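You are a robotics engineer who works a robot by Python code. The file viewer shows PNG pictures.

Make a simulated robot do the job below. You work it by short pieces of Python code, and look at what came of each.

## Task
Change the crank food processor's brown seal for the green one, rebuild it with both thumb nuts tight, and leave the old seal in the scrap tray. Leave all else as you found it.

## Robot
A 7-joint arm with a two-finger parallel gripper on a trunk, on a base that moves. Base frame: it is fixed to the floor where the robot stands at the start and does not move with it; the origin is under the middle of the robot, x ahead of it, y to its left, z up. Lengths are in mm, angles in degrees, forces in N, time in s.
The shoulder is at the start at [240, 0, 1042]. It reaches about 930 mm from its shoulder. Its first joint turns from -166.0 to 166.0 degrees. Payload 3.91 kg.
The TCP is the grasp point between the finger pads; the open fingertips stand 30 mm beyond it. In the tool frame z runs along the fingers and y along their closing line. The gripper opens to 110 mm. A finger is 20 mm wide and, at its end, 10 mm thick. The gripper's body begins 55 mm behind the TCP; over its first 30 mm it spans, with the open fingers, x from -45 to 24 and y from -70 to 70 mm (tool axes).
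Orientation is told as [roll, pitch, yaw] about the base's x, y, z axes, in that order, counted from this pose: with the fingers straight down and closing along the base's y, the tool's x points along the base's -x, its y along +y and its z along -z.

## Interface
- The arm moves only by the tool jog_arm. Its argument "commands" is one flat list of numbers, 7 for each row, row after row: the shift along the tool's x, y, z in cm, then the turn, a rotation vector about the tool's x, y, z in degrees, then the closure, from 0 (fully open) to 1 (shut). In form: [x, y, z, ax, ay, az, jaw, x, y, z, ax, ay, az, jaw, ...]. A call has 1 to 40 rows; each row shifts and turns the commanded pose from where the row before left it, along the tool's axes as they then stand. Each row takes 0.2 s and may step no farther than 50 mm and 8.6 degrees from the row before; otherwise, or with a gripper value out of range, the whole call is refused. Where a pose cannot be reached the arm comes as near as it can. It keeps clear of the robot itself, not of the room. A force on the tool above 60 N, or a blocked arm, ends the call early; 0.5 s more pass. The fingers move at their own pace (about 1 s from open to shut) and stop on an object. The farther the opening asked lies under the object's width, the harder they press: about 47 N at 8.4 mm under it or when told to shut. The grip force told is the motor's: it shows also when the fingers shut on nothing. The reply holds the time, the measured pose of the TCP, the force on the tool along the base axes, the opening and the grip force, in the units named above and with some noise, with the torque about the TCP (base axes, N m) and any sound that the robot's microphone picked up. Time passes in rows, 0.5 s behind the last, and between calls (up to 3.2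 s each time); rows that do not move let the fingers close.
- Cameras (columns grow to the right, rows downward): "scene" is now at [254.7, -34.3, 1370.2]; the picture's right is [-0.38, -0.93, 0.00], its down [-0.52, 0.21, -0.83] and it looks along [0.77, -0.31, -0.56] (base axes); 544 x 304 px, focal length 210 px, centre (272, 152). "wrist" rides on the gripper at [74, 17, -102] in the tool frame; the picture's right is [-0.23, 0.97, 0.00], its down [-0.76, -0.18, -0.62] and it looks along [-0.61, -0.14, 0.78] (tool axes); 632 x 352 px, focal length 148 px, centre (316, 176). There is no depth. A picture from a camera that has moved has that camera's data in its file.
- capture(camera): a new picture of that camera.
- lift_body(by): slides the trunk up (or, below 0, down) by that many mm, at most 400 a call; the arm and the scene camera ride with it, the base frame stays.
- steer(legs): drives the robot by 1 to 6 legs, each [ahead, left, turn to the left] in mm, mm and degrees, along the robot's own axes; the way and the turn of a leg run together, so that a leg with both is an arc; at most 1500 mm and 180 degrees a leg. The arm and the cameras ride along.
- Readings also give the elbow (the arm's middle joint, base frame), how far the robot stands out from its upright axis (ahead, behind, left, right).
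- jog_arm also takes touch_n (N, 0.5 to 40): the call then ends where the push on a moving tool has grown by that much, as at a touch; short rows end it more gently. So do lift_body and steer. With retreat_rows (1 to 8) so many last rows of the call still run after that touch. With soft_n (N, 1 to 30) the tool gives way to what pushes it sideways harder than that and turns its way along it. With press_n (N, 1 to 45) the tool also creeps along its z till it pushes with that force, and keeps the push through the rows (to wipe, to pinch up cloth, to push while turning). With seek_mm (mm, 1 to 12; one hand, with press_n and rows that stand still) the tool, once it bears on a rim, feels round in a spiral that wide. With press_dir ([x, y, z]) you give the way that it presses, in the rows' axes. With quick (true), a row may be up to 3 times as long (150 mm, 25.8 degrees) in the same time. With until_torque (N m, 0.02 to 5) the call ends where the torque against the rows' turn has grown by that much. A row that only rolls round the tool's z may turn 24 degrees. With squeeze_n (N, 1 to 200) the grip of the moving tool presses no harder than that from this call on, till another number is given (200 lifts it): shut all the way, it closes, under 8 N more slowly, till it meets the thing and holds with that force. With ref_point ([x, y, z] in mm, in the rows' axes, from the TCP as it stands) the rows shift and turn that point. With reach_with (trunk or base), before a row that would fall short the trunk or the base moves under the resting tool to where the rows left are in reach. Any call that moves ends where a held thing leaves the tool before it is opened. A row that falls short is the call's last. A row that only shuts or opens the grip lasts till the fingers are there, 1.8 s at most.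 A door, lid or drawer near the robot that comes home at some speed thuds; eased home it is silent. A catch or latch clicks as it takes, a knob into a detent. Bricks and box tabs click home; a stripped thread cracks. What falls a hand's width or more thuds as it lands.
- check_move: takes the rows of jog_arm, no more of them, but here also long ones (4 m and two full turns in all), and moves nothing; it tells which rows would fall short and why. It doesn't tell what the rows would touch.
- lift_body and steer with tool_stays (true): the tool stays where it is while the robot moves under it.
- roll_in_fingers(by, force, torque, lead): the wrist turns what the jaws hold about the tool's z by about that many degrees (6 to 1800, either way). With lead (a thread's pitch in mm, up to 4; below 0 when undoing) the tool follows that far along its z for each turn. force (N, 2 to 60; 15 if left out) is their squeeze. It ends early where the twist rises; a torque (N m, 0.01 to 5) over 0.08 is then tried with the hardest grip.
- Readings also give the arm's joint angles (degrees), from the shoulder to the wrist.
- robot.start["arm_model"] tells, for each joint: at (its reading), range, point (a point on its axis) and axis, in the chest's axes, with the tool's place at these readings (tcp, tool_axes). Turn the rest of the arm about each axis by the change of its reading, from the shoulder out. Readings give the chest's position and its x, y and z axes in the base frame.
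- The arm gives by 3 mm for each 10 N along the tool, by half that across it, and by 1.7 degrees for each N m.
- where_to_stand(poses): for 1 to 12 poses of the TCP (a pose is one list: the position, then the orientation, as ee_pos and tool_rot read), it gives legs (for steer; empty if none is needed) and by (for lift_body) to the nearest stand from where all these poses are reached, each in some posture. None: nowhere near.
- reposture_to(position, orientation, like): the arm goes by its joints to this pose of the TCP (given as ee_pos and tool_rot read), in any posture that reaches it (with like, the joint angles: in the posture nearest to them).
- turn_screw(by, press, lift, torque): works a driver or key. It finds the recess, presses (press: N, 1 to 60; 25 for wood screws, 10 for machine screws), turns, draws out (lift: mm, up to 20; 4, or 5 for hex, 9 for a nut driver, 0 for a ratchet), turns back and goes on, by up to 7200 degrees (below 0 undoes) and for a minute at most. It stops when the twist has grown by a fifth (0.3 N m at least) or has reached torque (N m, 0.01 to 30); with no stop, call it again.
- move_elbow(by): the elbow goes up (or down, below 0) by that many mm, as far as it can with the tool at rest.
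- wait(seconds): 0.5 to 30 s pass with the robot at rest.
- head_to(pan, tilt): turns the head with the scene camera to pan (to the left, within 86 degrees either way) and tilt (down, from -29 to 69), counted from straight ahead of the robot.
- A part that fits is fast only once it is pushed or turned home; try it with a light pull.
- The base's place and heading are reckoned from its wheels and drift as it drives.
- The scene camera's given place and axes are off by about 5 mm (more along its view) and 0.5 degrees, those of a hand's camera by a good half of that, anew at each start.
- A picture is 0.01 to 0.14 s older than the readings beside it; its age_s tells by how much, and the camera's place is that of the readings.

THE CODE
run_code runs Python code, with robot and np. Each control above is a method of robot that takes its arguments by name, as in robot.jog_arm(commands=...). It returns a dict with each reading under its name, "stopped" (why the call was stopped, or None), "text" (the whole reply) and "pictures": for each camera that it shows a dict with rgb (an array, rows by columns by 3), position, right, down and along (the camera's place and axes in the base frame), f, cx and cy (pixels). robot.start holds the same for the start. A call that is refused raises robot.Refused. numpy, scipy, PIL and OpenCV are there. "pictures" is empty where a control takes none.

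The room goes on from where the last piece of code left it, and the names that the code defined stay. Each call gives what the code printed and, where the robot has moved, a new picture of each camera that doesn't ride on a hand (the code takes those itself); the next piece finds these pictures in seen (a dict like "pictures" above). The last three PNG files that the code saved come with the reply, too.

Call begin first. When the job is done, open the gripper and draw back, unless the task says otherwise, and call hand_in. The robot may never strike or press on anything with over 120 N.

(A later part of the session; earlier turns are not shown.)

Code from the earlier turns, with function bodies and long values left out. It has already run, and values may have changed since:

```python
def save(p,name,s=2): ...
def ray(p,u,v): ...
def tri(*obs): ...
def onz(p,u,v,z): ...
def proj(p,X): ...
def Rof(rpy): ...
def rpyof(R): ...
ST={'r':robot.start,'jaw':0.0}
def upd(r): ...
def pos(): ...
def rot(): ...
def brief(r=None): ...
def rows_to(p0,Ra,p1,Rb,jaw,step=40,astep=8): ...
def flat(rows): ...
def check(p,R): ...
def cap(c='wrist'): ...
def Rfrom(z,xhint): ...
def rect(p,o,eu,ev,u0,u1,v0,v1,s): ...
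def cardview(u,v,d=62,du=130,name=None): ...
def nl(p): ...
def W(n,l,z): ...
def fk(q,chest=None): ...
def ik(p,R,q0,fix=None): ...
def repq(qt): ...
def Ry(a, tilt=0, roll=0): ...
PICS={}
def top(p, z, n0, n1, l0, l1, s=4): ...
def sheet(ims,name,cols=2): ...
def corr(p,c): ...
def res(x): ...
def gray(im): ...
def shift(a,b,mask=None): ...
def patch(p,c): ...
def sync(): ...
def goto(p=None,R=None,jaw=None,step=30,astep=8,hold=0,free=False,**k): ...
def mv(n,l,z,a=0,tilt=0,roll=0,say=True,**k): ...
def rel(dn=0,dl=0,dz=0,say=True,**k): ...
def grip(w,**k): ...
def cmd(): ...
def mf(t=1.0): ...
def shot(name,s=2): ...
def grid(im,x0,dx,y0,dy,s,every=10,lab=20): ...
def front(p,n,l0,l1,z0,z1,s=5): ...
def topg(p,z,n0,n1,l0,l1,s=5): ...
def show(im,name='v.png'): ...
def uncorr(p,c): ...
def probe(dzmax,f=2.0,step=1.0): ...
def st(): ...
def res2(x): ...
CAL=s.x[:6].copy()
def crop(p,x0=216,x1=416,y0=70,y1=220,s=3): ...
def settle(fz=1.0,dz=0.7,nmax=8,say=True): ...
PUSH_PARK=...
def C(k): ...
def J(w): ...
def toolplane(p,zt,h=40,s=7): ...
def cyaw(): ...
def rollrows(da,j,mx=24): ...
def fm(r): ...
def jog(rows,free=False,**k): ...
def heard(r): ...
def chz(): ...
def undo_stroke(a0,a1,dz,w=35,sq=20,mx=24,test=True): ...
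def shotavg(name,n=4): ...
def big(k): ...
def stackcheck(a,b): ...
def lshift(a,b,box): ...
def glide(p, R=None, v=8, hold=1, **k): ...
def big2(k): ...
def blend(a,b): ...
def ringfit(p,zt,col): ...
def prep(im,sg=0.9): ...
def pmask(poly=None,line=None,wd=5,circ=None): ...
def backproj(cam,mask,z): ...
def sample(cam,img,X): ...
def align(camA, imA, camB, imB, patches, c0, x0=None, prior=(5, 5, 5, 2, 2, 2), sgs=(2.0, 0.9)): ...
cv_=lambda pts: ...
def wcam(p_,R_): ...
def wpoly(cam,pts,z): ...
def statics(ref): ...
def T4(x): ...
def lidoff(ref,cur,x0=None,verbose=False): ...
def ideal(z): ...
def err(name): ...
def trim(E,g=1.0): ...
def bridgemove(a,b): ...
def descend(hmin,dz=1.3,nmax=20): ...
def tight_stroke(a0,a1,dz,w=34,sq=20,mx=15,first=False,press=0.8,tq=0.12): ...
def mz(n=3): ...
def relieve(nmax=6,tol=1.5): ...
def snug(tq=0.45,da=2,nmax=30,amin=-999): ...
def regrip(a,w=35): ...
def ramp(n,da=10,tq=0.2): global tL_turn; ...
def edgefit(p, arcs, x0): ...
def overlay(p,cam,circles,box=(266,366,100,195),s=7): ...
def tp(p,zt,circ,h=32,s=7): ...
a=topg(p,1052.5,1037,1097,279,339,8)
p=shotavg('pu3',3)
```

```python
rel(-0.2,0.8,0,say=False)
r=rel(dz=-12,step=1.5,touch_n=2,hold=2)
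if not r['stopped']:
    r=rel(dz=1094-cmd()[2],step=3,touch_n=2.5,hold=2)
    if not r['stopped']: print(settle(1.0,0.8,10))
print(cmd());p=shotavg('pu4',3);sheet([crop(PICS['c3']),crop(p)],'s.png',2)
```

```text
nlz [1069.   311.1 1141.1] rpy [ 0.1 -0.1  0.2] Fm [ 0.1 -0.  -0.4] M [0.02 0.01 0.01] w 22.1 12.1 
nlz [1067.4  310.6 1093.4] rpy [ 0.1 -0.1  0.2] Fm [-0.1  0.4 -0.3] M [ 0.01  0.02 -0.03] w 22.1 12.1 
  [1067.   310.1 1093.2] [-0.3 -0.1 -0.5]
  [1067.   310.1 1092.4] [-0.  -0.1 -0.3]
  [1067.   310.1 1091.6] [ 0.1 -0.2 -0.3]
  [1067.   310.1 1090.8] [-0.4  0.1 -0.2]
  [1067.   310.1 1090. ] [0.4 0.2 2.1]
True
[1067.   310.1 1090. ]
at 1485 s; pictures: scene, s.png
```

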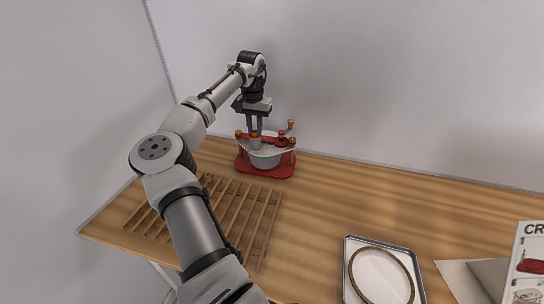

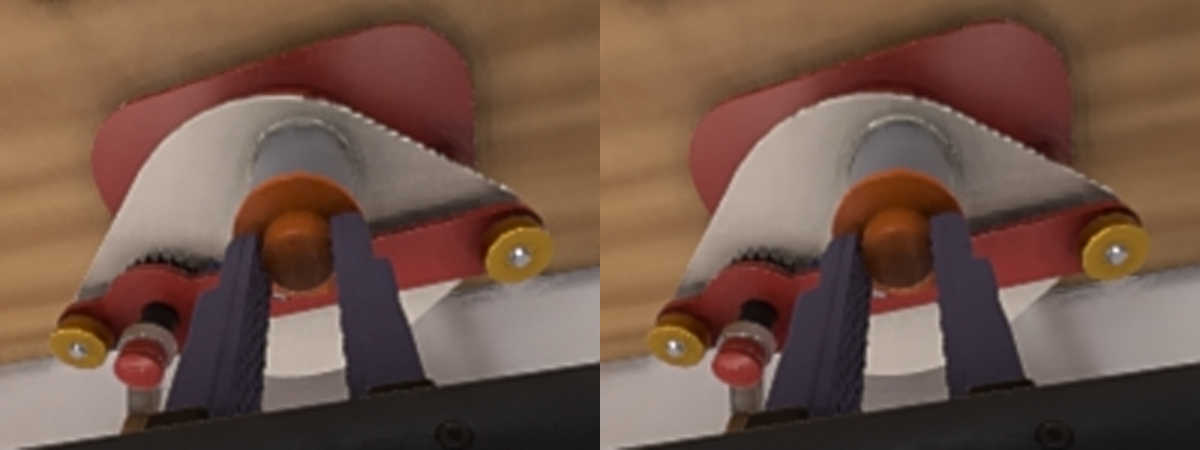

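```python
grip(45);rel(dz=20,step=4);rel(dz=60)
mv(1090,290,1170,0,free=True,jaw=0,hold=3);p=shotavg('end0')
pa=corr(PICS['a2'],CAL)
sheet([topg(pa,1012,1010,1200,160,420,2.6),topg(p,1012,1010,1200,160,420,2.6)],'s.png',2)
mv(990,295,1120,0,free=True);mv(1000,295,1075,0,70,free=True);mv(1035,275,1040,0,72,hold=3);p=shotavg('end1')
pf=corr(PICS['f2r'],CAL)
sheet([front(pf,1113,160,420,930,1100,4),front(p,1113,160,420,930,1100,4)],'s2.png',1)
mv(980,275,1090,0,70);mv(950,200,1170,0,0,free=True)
```

```text
nlz [1067.9  309.8 1090.2] rpy [ 0.1 -0.1  0.2] Fm [0.3 0.  1.2] M [0.01 0.   0.  ] w 45.1 0.1 
nlz [1067.4  309.4 1110.5] rpy [ 0.1 -0.1  0.2] F [0.6 0.2 0.4] M [ 0.02 -0.   -0.01] w 45.1 0.1 
nlz [1067.4  308.7 1168.8] rpy [ 0.1 -0.1  0.2] F [0.1 0.6 0.9] M [ 0.04 -0.   -0.01] w 45.1 0.1 
nlz [1089.2  288.2 1170.2] rpy [ 0.1  0.1 -0.2] Fm [0.4 0.1 0.1] M [0.01 0.   0.01] w 109.7 0.0 
nlz [ 993.2  292.5 1119.4] rpy [ 0.1  0.  -0.2] F [-0.4  0.5  0.6] M [ 0.   -0.01 -0.01] w 109.7 0.1 
nlz [1001.3  295.  1074.5] rpy [  0.2 -70.2   0. ] F [-0.1  0.4  0. ] M [ 0.01 -0.02  0.  ] w 109.7 0.1 
nlz [1034.8  277.7 1042. ] rpy [ -0.2 -71.8   0.5] Fm [-0.1  1.3 -0.2] M [-0.02  0.02  0.08] w 109.8 0.7 
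nlz [ 979.8  275.4 1090.9] rpy [ -0.3 -70.    0.5] F [-0.1  0.   0.1] M [-0.02  0.04  0.01] w 109.6 0.0 
nlz [ 950.1  200.8 1171.1] rpy [-0.2  0.   0.1] F [ 0.   0.1 -0.1] M [-0.    0.01  0.02] w 109.6 0.0
at 1497 s; pictures: scene, s.png, s2.png
```

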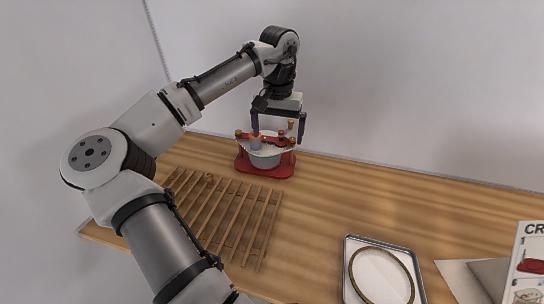

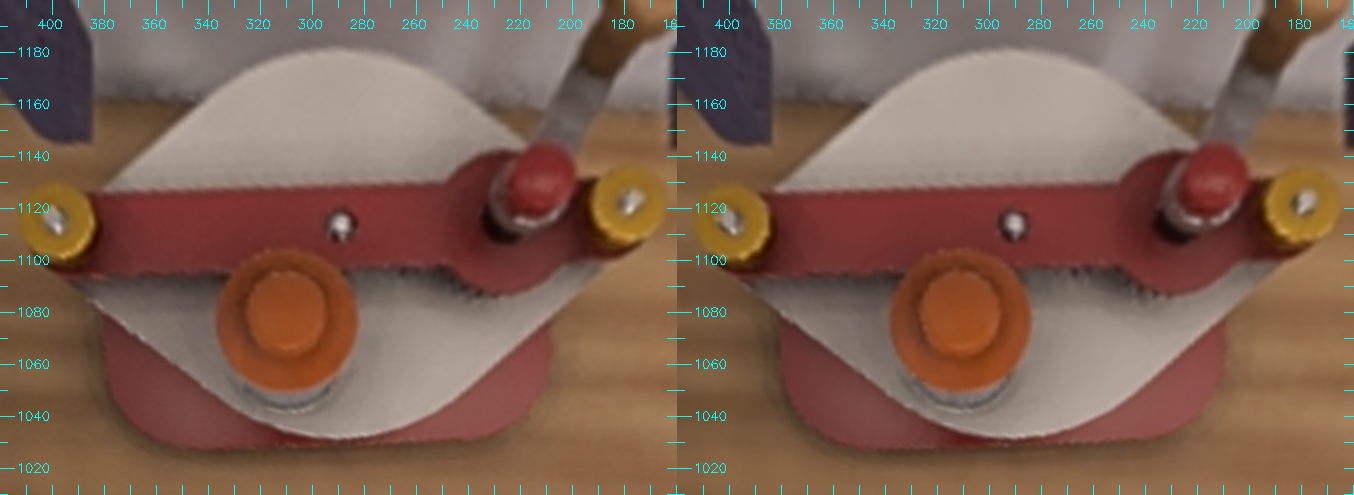

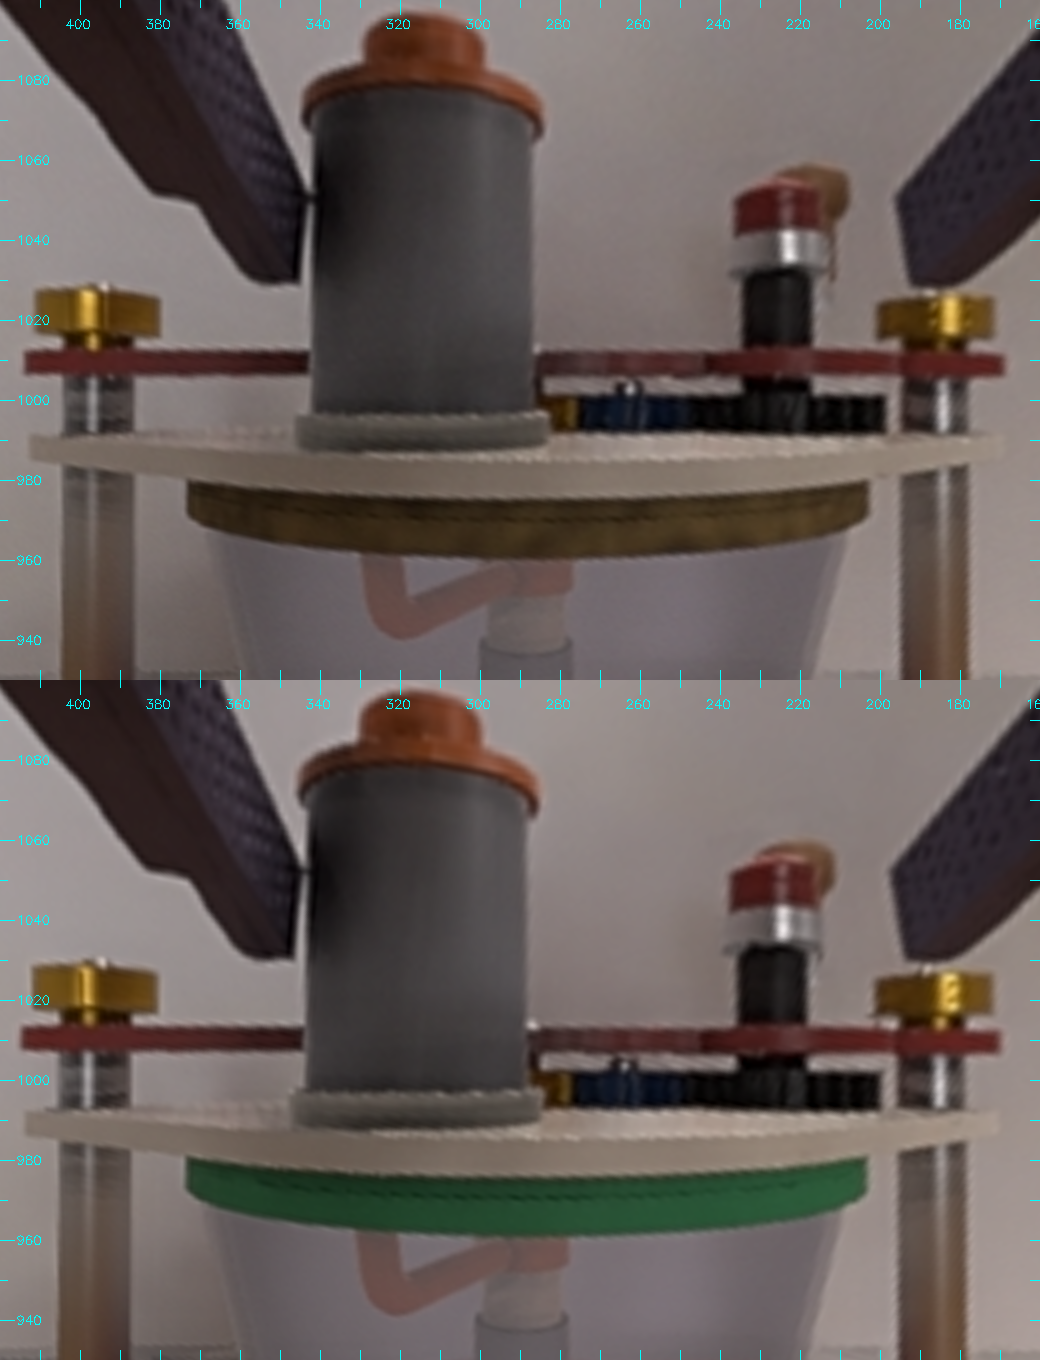

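```python
mv(860,60,1200,0,0,free=True,jaw=0,hold=2)
p=shot('last',0);S=cap('scene');save(S,'s.png',3);print(ST['r']['text'])
```

```text
nlz [ 858.8   62.4 1199.5] rpy [-0.1 -0.1  0.1] Fm [-0.4 -0.7 -0.1] M [0.03 0.   0.03] w 109.6 0.0 
time_s: 1499.2
ee_pos: [796.4, -327.3, 1199.5]
tool_rot: [-0.1, -0.1, -26.4]
ft_force: [-0.7, 1.0, 0.2]
mean force: [-0.67, -0.43, -0.09]
moment: [0.03, -0.01, 0.03]
grip_width: 109.6
finger_force: 0.0
joint angles: [-63.2, 111.8, 63.7, 116.4, -121.7, -101.7, -61.5]
elbow: [752.7, 23.7, 1311.9]
joints allow a turn about the tool's z of: [240.0, -50.0]
trunk travel left (down, up): [-681.0, 2.0]
robot x, y, heading: [255.3, -45.1, -26.0]
stands out: [657.0, 340.0, 347.0, 340.0]
chest position: [382.7, -109.1, 1166.1]
chest axes: [[0.8975, -0.4411, 0.0], [0.4411, 0.8975, -0.0002], [0.0001, 0.0001, 1.0]]
head pan, tilt: [15.1, 40.0]
at 1499 s; pictures: scene, s.png
```

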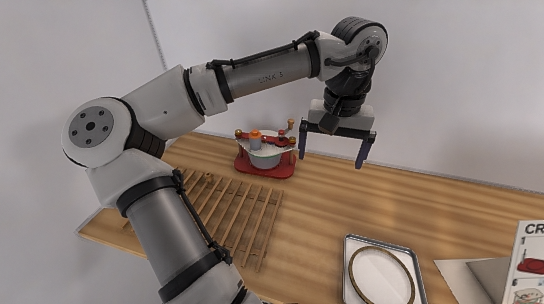

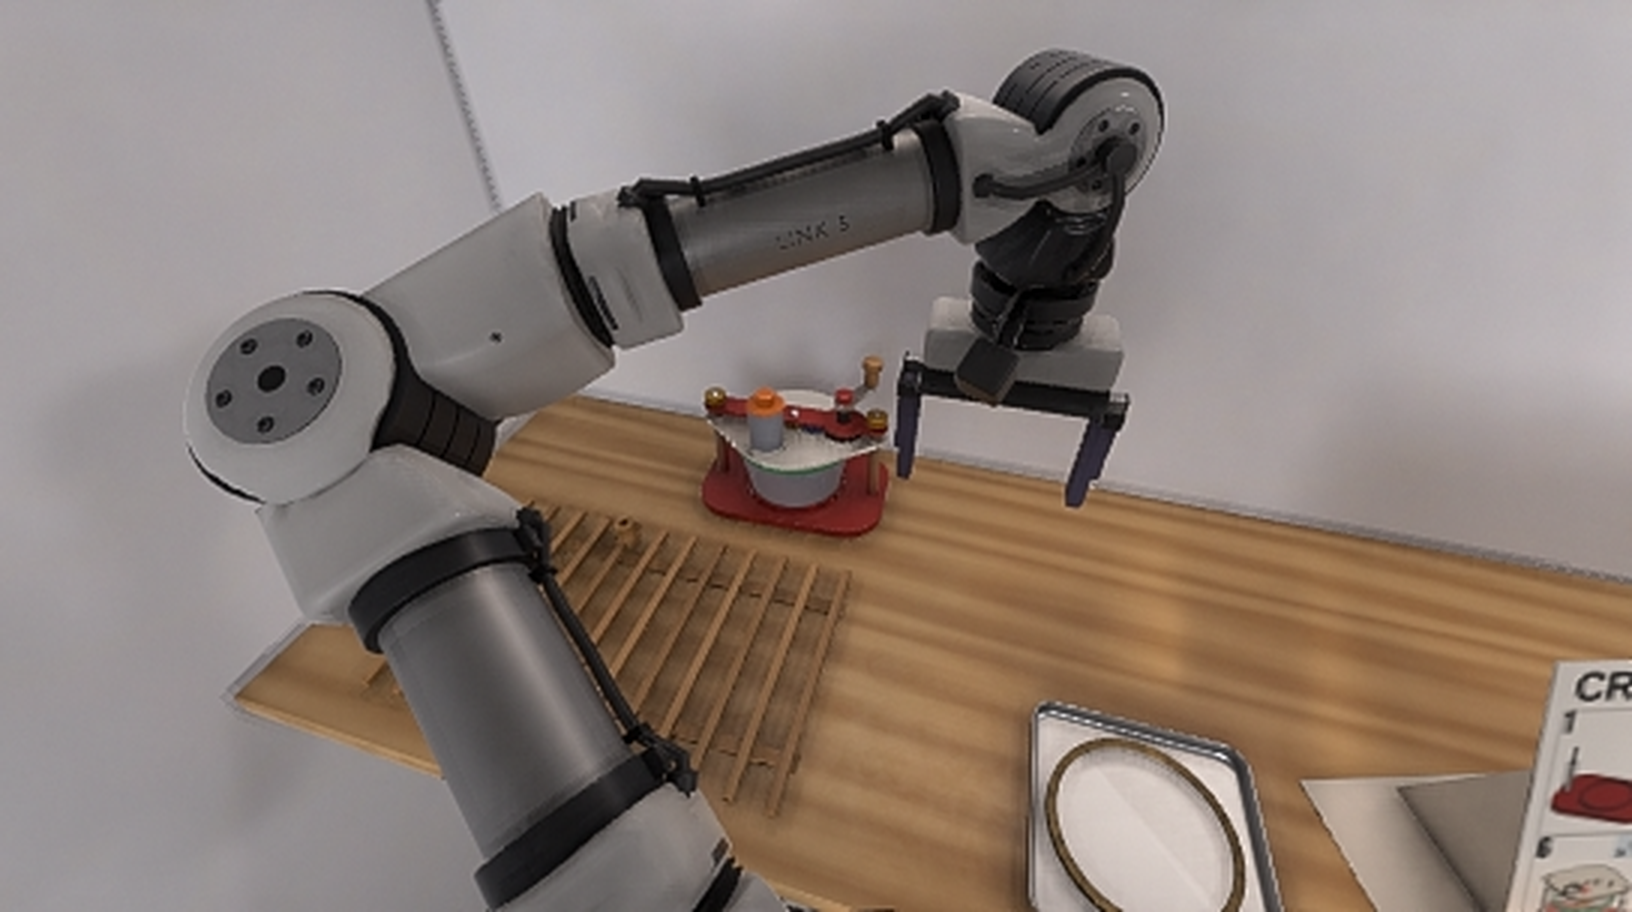

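Request:
hand_in()

```text
Handed in.
```

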